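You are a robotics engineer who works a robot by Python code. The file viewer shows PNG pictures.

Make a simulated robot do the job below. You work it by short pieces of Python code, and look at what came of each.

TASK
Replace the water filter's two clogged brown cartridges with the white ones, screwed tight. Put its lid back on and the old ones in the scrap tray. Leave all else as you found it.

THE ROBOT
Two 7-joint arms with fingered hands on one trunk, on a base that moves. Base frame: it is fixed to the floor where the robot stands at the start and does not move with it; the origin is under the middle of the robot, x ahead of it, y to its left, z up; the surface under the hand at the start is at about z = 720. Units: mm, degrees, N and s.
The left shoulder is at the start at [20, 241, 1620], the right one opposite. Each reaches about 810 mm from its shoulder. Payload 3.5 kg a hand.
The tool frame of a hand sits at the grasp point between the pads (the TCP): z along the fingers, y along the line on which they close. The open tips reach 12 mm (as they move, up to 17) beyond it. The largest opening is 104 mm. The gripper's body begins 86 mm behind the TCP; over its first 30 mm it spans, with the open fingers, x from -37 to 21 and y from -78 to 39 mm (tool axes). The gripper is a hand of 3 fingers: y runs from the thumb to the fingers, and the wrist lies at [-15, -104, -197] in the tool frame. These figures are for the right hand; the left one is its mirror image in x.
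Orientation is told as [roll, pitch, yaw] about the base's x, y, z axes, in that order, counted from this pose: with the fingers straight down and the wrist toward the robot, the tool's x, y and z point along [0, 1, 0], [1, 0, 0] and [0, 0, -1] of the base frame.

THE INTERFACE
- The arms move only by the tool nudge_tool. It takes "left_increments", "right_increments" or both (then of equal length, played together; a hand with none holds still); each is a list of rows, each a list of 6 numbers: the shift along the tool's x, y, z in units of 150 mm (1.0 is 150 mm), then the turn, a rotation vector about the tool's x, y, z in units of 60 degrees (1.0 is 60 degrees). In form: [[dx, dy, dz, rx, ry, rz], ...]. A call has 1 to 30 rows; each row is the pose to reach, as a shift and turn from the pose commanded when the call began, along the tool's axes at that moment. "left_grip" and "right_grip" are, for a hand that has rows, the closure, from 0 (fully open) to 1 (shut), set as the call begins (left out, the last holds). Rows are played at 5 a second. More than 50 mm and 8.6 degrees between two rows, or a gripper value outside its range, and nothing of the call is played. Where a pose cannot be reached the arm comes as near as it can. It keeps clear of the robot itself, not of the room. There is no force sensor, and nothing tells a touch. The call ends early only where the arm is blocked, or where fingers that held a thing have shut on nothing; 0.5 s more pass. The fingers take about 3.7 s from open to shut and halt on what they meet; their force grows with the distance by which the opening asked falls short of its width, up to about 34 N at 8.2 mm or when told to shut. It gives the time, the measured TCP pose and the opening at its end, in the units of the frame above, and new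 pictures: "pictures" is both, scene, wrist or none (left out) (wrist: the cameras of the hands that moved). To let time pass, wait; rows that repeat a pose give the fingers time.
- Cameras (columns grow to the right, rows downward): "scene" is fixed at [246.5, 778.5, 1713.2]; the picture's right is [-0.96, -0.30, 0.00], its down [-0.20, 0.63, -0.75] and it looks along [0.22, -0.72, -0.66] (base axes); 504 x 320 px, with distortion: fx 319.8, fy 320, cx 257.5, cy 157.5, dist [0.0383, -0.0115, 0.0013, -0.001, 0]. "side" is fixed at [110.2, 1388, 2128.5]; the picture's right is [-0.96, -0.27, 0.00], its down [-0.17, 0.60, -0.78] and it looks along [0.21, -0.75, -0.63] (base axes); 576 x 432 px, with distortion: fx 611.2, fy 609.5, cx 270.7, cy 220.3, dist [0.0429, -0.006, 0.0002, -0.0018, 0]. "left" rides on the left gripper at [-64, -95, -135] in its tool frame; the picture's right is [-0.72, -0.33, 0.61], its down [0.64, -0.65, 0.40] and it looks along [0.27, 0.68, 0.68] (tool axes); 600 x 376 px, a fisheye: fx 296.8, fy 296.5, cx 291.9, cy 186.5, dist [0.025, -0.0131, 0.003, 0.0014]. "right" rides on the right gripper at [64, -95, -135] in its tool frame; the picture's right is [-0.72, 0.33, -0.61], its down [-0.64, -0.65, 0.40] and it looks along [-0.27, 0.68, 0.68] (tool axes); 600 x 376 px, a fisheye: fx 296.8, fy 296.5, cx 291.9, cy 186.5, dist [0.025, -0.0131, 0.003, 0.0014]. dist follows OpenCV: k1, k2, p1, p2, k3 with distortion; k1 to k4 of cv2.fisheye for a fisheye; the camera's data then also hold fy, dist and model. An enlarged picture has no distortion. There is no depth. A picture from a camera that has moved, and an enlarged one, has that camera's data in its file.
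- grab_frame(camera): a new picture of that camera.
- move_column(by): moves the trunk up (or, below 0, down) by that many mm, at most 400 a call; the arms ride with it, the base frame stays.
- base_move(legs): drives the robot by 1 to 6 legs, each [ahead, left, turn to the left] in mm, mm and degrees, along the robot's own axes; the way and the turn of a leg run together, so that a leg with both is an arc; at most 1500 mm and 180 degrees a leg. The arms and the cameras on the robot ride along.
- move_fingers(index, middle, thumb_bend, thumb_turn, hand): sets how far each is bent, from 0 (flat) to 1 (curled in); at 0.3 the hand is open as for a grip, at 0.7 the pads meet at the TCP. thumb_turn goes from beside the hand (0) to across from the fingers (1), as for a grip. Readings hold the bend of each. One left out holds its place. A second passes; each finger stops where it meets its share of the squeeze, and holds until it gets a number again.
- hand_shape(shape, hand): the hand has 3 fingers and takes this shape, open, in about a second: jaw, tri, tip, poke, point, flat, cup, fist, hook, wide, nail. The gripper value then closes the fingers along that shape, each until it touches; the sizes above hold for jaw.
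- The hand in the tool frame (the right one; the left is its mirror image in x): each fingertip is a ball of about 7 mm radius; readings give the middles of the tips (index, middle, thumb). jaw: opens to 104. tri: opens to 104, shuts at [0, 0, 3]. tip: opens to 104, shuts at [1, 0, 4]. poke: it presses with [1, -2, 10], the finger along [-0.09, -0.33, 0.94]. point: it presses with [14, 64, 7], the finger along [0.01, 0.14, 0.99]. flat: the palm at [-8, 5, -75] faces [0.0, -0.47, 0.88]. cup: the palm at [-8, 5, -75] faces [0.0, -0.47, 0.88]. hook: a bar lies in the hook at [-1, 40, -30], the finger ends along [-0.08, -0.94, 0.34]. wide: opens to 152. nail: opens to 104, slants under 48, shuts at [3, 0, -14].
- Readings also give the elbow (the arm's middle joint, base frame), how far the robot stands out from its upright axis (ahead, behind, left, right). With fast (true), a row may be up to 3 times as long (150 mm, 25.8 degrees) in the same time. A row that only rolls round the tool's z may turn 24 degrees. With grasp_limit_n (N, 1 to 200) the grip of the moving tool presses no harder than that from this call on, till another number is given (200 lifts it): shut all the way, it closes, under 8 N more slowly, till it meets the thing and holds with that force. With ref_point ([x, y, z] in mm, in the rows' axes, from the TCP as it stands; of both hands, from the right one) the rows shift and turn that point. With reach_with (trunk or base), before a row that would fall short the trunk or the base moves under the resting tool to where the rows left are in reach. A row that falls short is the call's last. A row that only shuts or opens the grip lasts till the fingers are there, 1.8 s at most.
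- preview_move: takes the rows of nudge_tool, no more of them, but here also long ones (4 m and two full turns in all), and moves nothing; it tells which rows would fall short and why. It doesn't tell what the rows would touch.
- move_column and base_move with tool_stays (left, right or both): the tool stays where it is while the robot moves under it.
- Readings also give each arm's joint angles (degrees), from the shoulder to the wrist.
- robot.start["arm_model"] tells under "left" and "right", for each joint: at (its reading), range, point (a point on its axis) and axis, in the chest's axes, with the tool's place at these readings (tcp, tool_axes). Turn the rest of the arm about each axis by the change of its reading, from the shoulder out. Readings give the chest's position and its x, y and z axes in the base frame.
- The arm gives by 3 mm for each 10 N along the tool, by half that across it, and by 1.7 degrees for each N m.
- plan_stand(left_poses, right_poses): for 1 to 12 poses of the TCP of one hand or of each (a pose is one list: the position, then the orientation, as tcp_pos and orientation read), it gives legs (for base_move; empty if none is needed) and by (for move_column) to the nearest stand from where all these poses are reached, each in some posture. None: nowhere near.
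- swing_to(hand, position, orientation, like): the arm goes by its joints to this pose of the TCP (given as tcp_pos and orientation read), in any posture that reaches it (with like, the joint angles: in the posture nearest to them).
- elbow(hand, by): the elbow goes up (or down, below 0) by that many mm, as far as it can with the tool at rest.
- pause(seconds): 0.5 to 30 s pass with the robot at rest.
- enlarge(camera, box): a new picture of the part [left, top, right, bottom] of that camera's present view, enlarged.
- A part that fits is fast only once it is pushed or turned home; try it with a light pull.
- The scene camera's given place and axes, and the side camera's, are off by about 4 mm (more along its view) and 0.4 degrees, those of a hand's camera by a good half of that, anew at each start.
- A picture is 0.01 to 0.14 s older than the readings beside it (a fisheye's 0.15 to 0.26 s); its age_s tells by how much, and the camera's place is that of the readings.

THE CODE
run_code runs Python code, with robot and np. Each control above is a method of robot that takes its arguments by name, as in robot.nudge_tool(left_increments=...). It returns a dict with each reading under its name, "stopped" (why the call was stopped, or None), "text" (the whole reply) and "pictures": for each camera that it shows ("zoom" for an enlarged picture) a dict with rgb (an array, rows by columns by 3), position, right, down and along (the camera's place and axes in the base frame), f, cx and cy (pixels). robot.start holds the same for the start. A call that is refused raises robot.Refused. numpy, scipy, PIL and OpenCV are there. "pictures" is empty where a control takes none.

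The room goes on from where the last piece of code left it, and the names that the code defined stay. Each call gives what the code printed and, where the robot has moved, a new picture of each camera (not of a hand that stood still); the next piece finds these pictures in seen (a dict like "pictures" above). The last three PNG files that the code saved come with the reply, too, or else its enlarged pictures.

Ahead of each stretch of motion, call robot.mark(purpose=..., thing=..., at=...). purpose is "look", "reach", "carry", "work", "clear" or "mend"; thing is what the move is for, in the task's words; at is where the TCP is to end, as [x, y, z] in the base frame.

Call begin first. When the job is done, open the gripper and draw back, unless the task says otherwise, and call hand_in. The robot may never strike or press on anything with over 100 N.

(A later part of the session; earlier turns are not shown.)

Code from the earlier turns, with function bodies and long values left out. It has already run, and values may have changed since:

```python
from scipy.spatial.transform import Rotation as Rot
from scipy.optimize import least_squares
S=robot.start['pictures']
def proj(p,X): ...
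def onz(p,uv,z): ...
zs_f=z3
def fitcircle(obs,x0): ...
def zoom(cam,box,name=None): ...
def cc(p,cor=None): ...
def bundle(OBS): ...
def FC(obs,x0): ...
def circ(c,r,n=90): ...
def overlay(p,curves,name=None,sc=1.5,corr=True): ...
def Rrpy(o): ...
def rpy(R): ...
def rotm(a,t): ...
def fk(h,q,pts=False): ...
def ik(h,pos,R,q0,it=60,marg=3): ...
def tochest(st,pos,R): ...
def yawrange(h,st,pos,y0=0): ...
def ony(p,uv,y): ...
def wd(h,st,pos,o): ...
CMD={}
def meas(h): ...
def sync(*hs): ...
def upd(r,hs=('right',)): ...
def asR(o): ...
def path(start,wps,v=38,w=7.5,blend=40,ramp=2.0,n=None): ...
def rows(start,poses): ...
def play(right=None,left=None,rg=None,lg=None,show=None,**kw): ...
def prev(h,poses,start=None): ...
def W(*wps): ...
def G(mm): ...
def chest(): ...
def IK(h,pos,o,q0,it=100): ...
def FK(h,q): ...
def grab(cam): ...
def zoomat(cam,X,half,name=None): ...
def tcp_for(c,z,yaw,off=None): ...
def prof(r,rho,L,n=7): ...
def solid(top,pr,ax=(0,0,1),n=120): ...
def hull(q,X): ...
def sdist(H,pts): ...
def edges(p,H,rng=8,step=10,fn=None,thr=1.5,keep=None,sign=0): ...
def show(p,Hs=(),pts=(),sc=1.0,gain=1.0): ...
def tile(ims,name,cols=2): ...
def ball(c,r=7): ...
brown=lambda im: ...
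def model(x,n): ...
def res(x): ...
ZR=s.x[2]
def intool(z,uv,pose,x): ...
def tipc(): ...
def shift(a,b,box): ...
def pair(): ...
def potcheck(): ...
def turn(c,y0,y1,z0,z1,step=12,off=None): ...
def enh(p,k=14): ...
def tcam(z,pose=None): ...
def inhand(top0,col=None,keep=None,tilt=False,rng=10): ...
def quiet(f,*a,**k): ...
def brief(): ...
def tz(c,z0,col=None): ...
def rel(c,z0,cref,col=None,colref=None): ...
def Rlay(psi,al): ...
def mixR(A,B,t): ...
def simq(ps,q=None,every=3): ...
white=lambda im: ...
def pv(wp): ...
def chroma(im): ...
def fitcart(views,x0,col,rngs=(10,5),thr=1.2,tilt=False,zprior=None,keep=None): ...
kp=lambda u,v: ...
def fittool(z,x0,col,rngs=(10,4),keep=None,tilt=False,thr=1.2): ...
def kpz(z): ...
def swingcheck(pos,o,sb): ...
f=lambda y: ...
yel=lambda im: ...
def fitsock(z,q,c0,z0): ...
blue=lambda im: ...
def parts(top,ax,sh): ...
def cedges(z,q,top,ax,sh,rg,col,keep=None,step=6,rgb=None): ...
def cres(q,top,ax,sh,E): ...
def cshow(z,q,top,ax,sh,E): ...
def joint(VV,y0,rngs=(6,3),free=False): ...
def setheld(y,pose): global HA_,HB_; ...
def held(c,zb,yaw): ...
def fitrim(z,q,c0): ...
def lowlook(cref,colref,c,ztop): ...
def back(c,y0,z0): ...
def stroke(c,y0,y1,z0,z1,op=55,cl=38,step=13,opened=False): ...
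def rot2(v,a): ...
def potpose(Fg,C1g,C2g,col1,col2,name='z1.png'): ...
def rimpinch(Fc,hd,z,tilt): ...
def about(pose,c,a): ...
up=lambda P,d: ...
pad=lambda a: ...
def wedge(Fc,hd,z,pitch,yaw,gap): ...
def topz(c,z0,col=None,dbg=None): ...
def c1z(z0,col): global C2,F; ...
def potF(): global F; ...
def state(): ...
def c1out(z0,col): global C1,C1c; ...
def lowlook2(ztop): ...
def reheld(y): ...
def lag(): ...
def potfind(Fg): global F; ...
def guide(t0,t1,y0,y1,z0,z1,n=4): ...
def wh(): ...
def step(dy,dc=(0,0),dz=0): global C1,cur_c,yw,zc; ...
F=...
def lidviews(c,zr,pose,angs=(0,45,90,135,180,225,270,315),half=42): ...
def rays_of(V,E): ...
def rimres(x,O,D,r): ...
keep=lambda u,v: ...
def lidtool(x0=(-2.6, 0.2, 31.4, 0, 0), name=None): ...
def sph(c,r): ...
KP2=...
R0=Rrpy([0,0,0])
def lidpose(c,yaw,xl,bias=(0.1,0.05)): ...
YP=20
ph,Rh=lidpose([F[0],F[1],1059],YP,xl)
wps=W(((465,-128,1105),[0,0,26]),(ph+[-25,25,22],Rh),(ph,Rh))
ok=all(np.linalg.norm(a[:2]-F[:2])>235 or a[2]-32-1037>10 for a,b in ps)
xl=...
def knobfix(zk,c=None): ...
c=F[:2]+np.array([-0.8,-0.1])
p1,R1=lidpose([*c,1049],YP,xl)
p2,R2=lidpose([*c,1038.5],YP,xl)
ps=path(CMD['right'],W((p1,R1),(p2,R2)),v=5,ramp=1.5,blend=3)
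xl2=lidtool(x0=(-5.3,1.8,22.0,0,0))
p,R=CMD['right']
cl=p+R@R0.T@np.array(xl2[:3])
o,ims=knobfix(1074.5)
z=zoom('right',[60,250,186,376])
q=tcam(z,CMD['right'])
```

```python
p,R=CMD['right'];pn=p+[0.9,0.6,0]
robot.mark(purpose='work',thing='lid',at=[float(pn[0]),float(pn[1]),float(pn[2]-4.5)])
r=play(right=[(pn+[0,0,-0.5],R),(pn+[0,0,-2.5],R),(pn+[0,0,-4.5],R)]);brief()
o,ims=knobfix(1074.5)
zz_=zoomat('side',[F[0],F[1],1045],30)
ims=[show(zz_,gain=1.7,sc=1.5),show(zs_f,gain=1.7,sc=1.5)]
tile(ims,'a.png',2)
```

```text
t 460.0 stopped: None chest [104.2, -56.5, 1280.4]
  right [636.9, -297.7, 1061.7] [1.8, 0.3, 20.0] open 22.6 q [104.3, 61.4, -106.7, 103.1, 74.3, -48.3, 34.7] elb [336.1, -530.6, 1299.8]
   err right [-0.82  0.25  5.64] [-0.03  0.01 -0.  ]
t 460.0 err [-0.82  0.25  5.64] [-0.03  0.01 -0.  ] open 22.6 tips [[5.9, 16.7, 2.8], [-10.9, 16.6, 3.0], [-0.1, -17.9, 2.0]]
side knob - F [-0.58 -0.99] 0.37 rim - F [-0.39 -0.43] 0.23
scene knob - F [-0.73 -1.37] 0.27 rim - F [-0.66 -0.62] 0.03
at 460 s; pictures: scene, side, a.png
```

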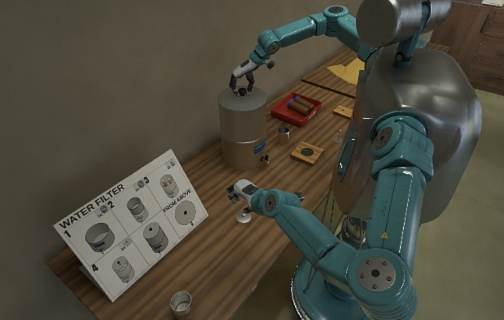

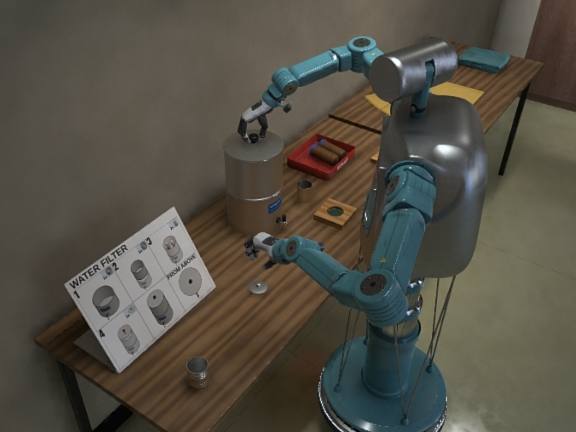

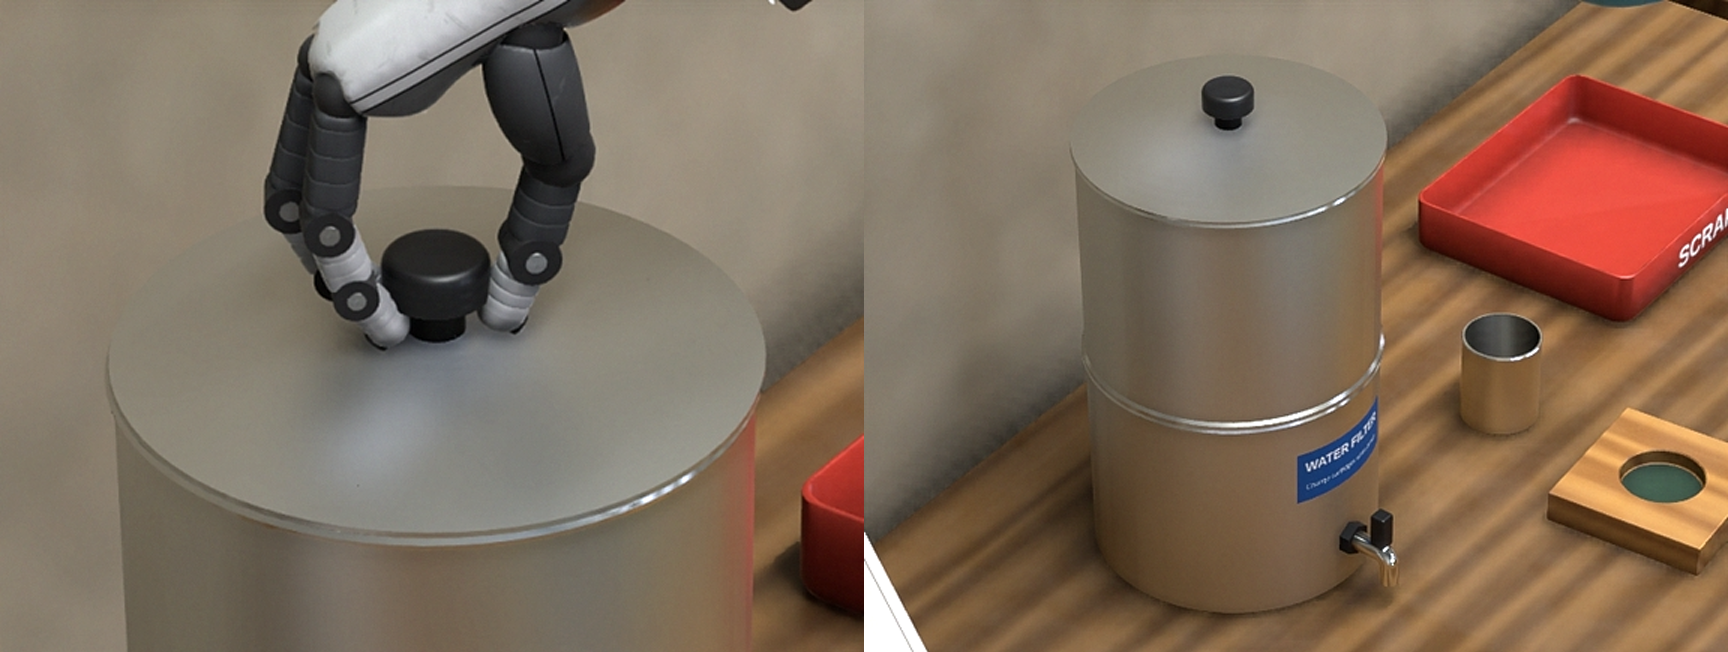

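```python
pe=np.array([455.,-270.,1150.])
robot.mark(purpose='clear',thing='lid',at=[float(a) for a in pe])
a=(pn+[0,0,0.3],R)
ps=[a,a,a,(pn+[0,0,1],R),(pn+[0,0,2],R)]
ps+=path(ps[-1],W((pn+[0,0,55],[0,0,20]),(pe,[0,0,20])),v=30,ramp=3,blend=25)
print([q_[0].round(0).tolist() for q_ in ps]);print(pv(ps))
r=play(right=ps,rg=G(80),grasp_limit_n=200);brief()
o,ims=knobfix(1074.5)
za=zoom('side',[205,110,365,240]);zb=zoomat('side',[F[0],F[1],1045],30);zc=zoomat('scene',[F[0],F[1],900],50)
tile([show(za,gain=1.5,sc=1.4),show(zb,gain=1.5,sc=1.4),show(zc,gain=1.5,sc=1.6),show(grab('right'),gain=1.3,sc=1.3)],'a.png',2)
```

```text
[[638.0, -298.0, 1061.0], [638.0, -298.0, 1061.0], [638.0, -298.0, 1061.0], [638.0, -298.0, 1062.0], [638.0, -298.0, 1063.0], [638.0, -298.0, 1069.0], [638.0, -298.0, 1083.0], [636.0, -298.0, 1101.0], [623.0, -296.0, 1117.0], [598.0, -292.0, 1123.0], [572.0, -288.0, 1128.0], [546.0, -284.0, 1133.0], [520.0, -280.0, 1138.0], [494.0, -276.0, 1143.0], [475.0, -273.0, 1146.0], [462.0, -271.0, 1149.0], [455.0, -270.0, 1150.0]]
right hand would fall short: row 17 (row 17: joint 4 at its end (1 is at the shoulder); short by 8.0 mm and 0.0 degrees; the last pose is in
t 463.6 stopped: None chest [105.0, -57.9, 1280.5]
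  right [463.5, -271.5, 1149.5] [0.0, -0.1, 20.2] open 79.8 q [118.5, 77.6, -97.7, 144.0, 76.3, -72.5, 54.9] elb [259.0, -575.5, 1312.0]
   err right [ 8.5 -1.5 -0.5] [ 0.03 -0.09  0.2 ]
t 463.6 err [ 8.5 -1.5 -0.5] [ 0.03 -0.09  0.2 ] open 79.8 tips [[6.3, 46.2, 3.8], [-10.1, 48.0, 3.4], [-0.4, -47.4, 2.8]]
side knob - F [-0.44 -1.25] 0.38 rim - F [-0.36 -0.64] 0.25
scene knob - F [-0.62 -1.58] 0.4 rim - F [-0.61 -0.66] 0.03
at 464 s; pictures: scene, right, side, a.png
```

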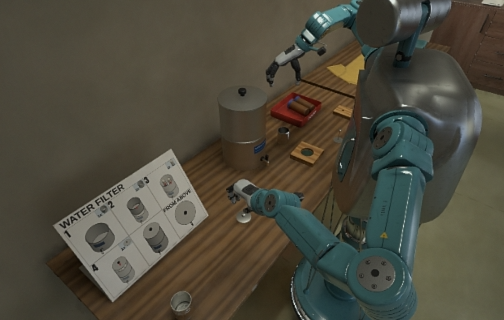

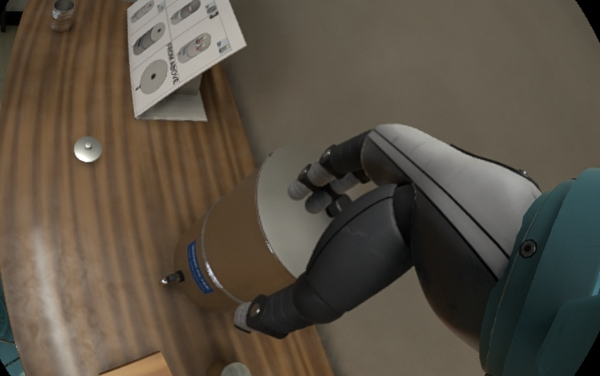

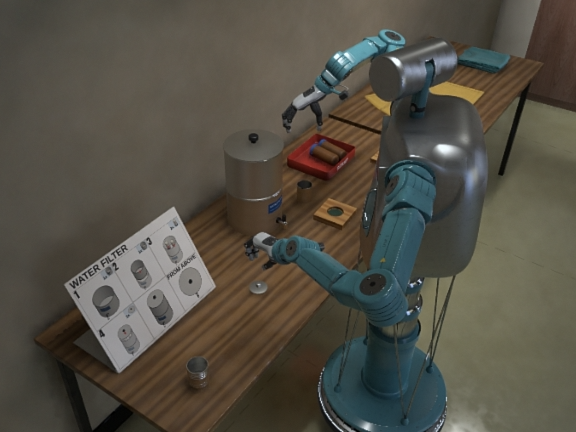

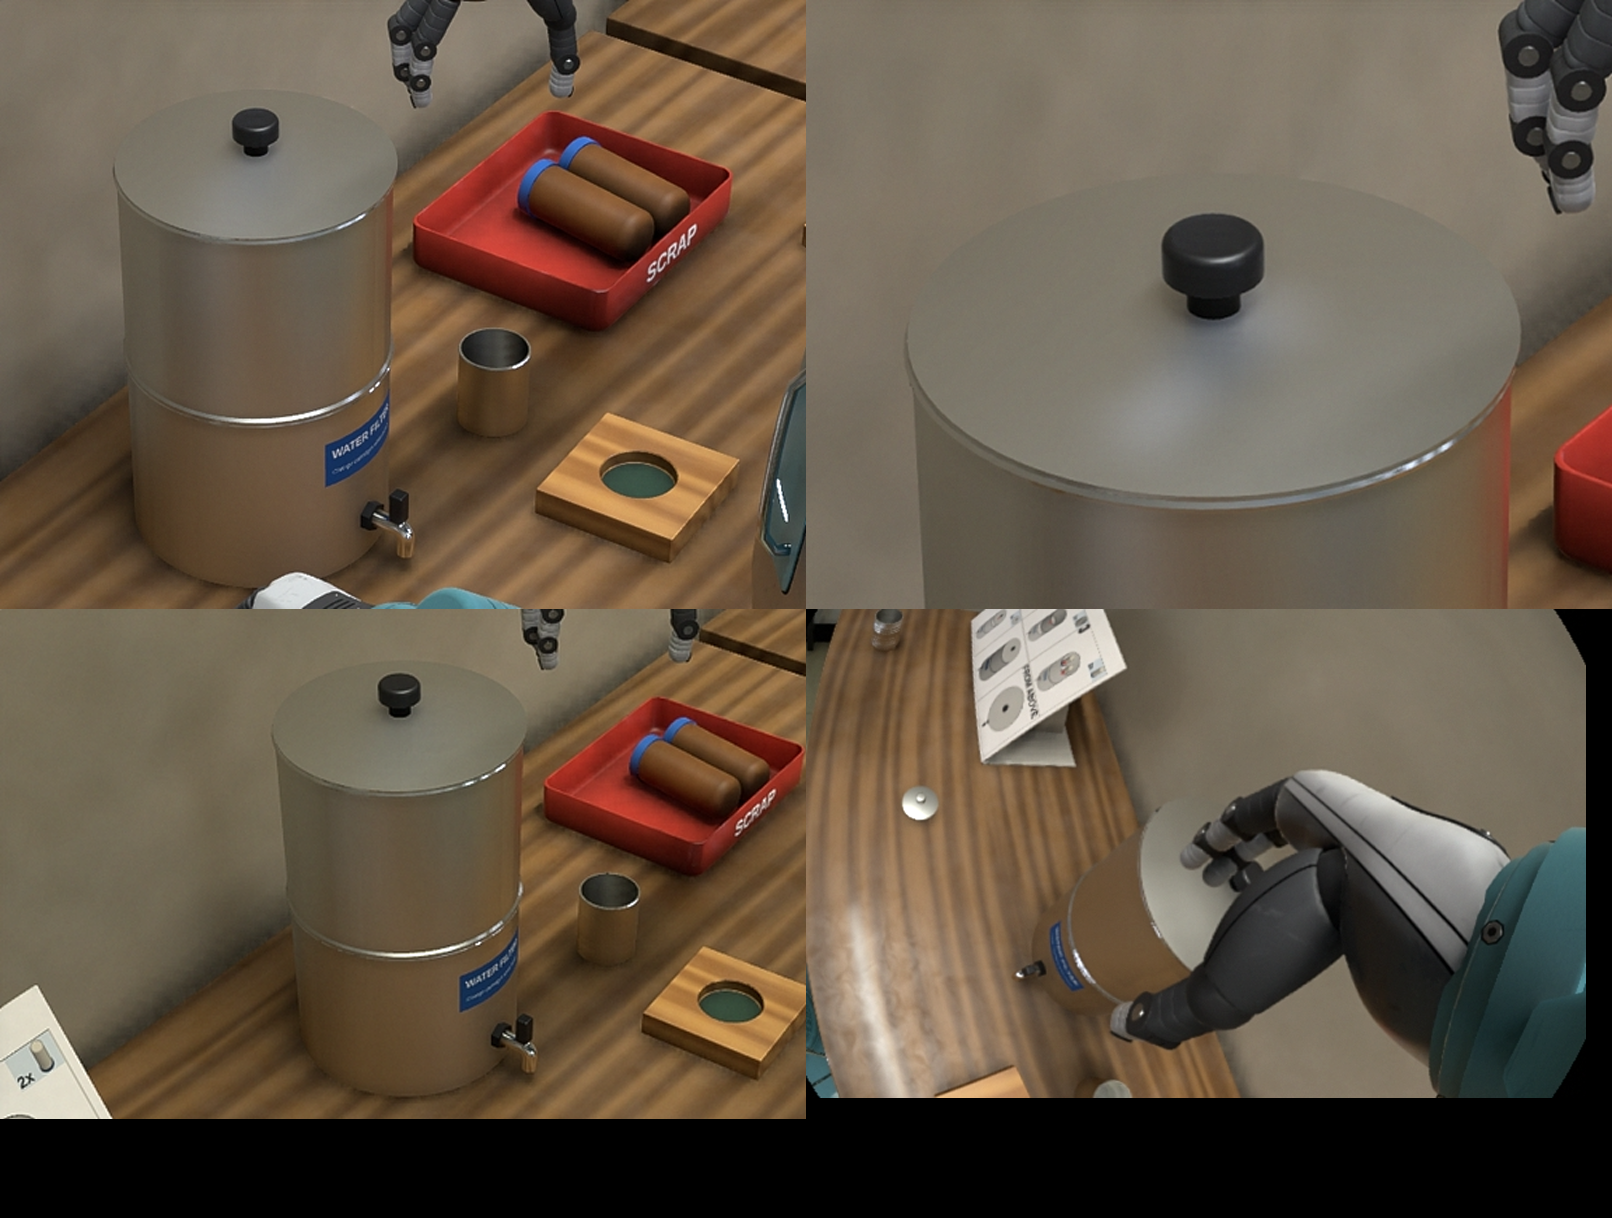

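```python
S0=robot.start['pictures'];print(list(S0))
ims=[]
for c in ('side','scene'):
    a=S0[c] if c in S0 else S[c]
    ims+=[show(a,gain=1.4,sc=1.5),show(grab(c),gain=1.4,sc=1.5)]
tile(ims,'a.png',2)
tile([show(zoom('right',[215,140,365,290]),gain=1.5),show(zoom('left',[380,0,600,220]),gain=1.5)],'b.png')
```

```text
['scene', 'right', 'left', 'side']
at 464 s; pictures: a.png, b.png
```

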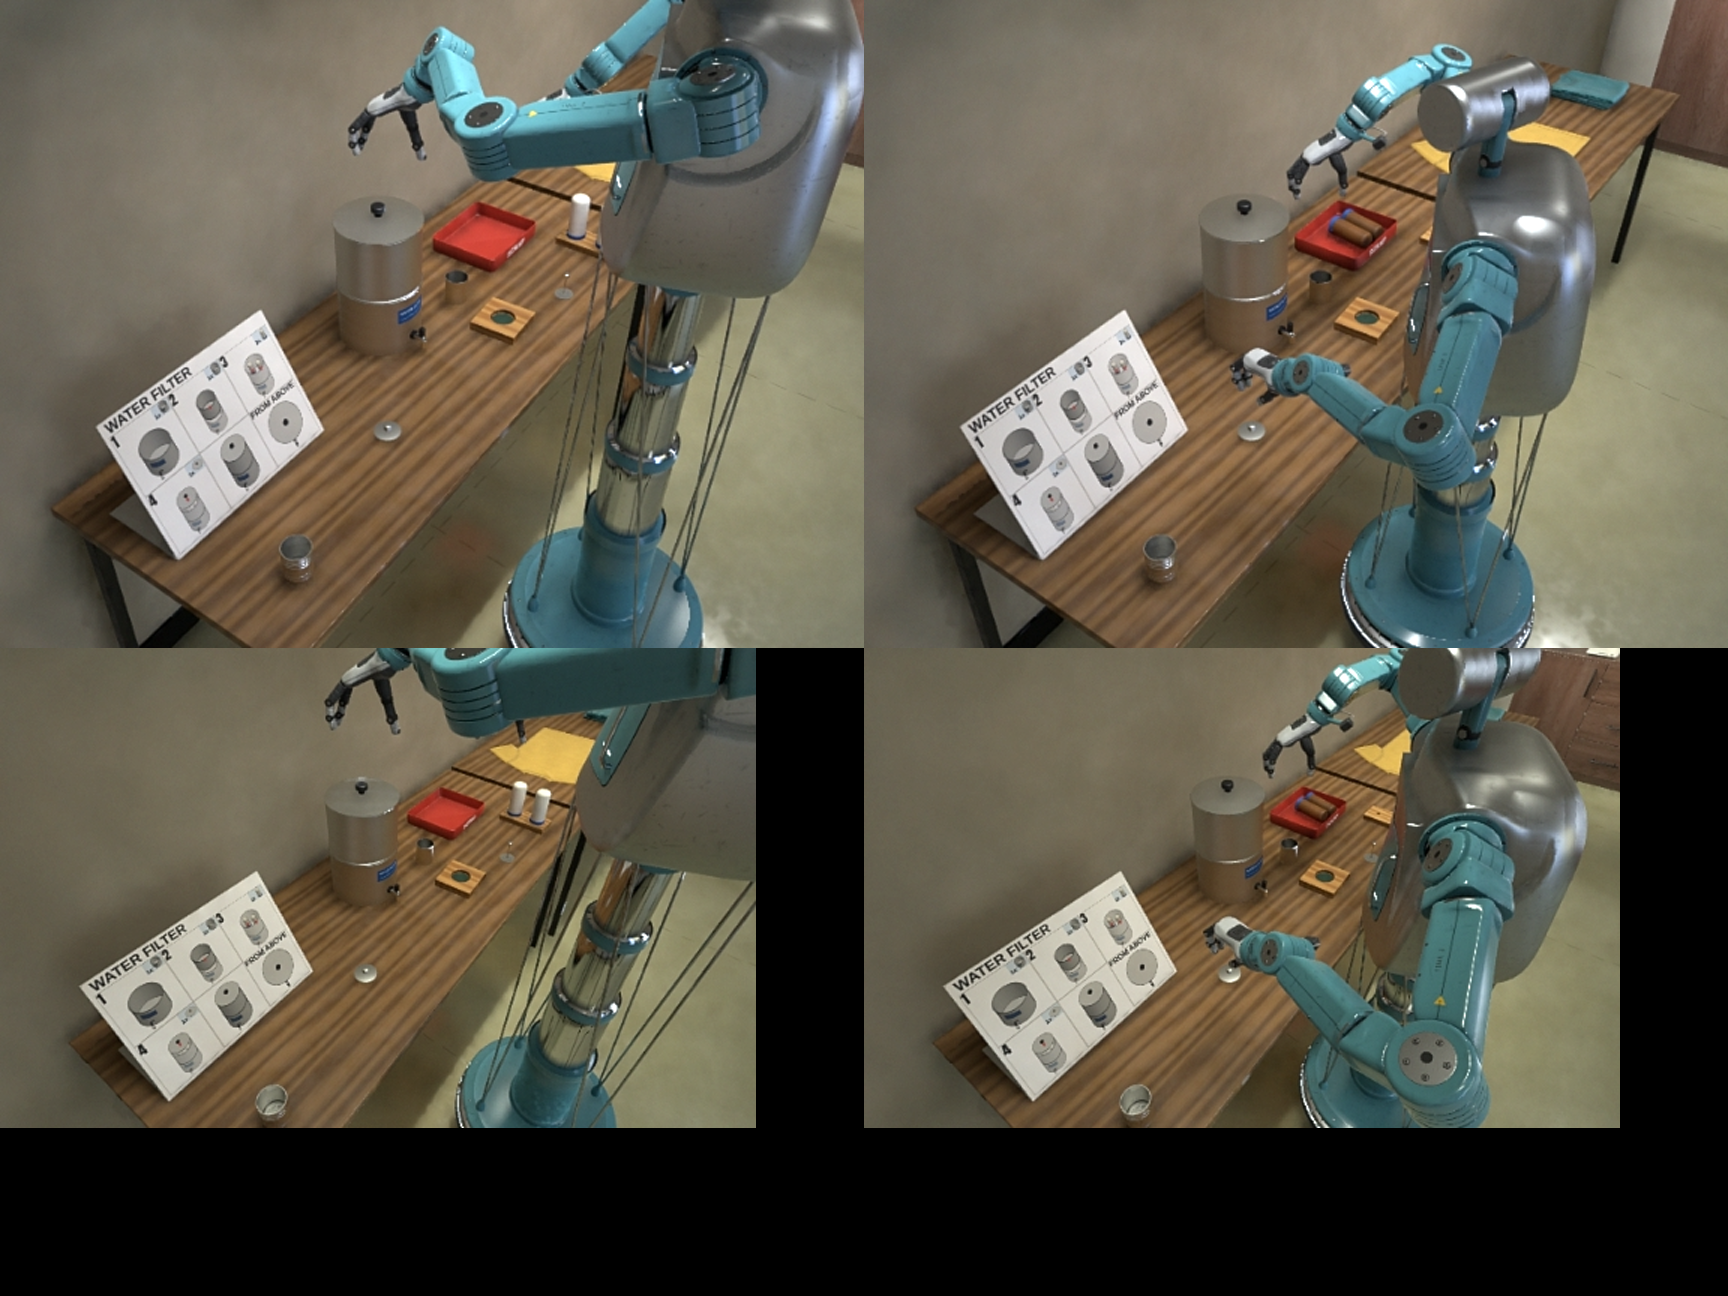

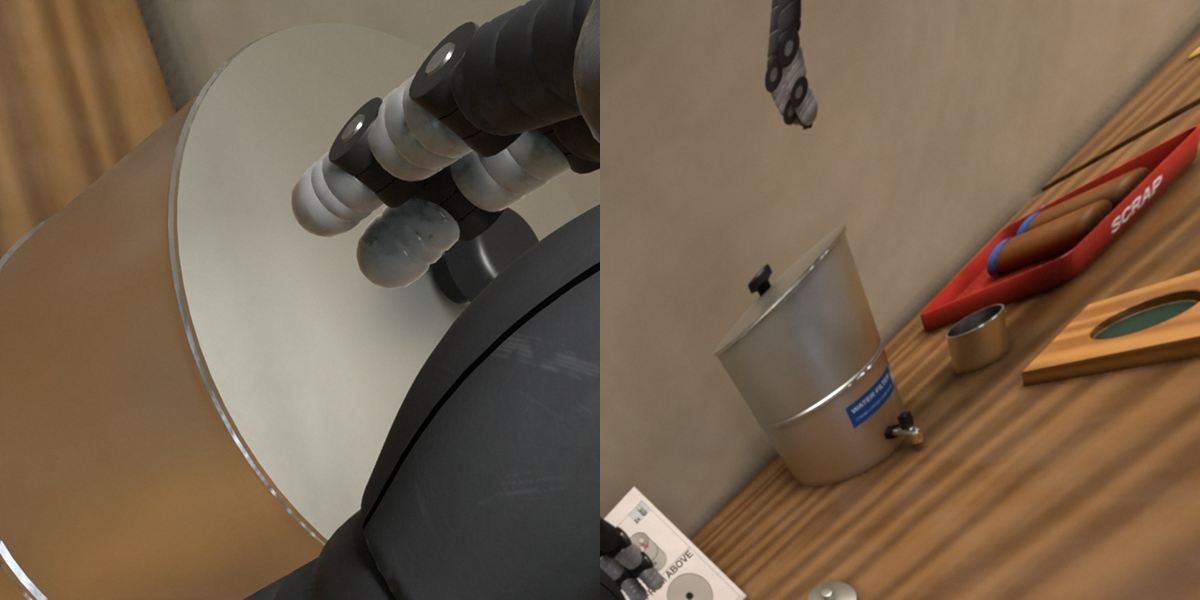

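Request:
hand_in()

```text
Handed in.
```

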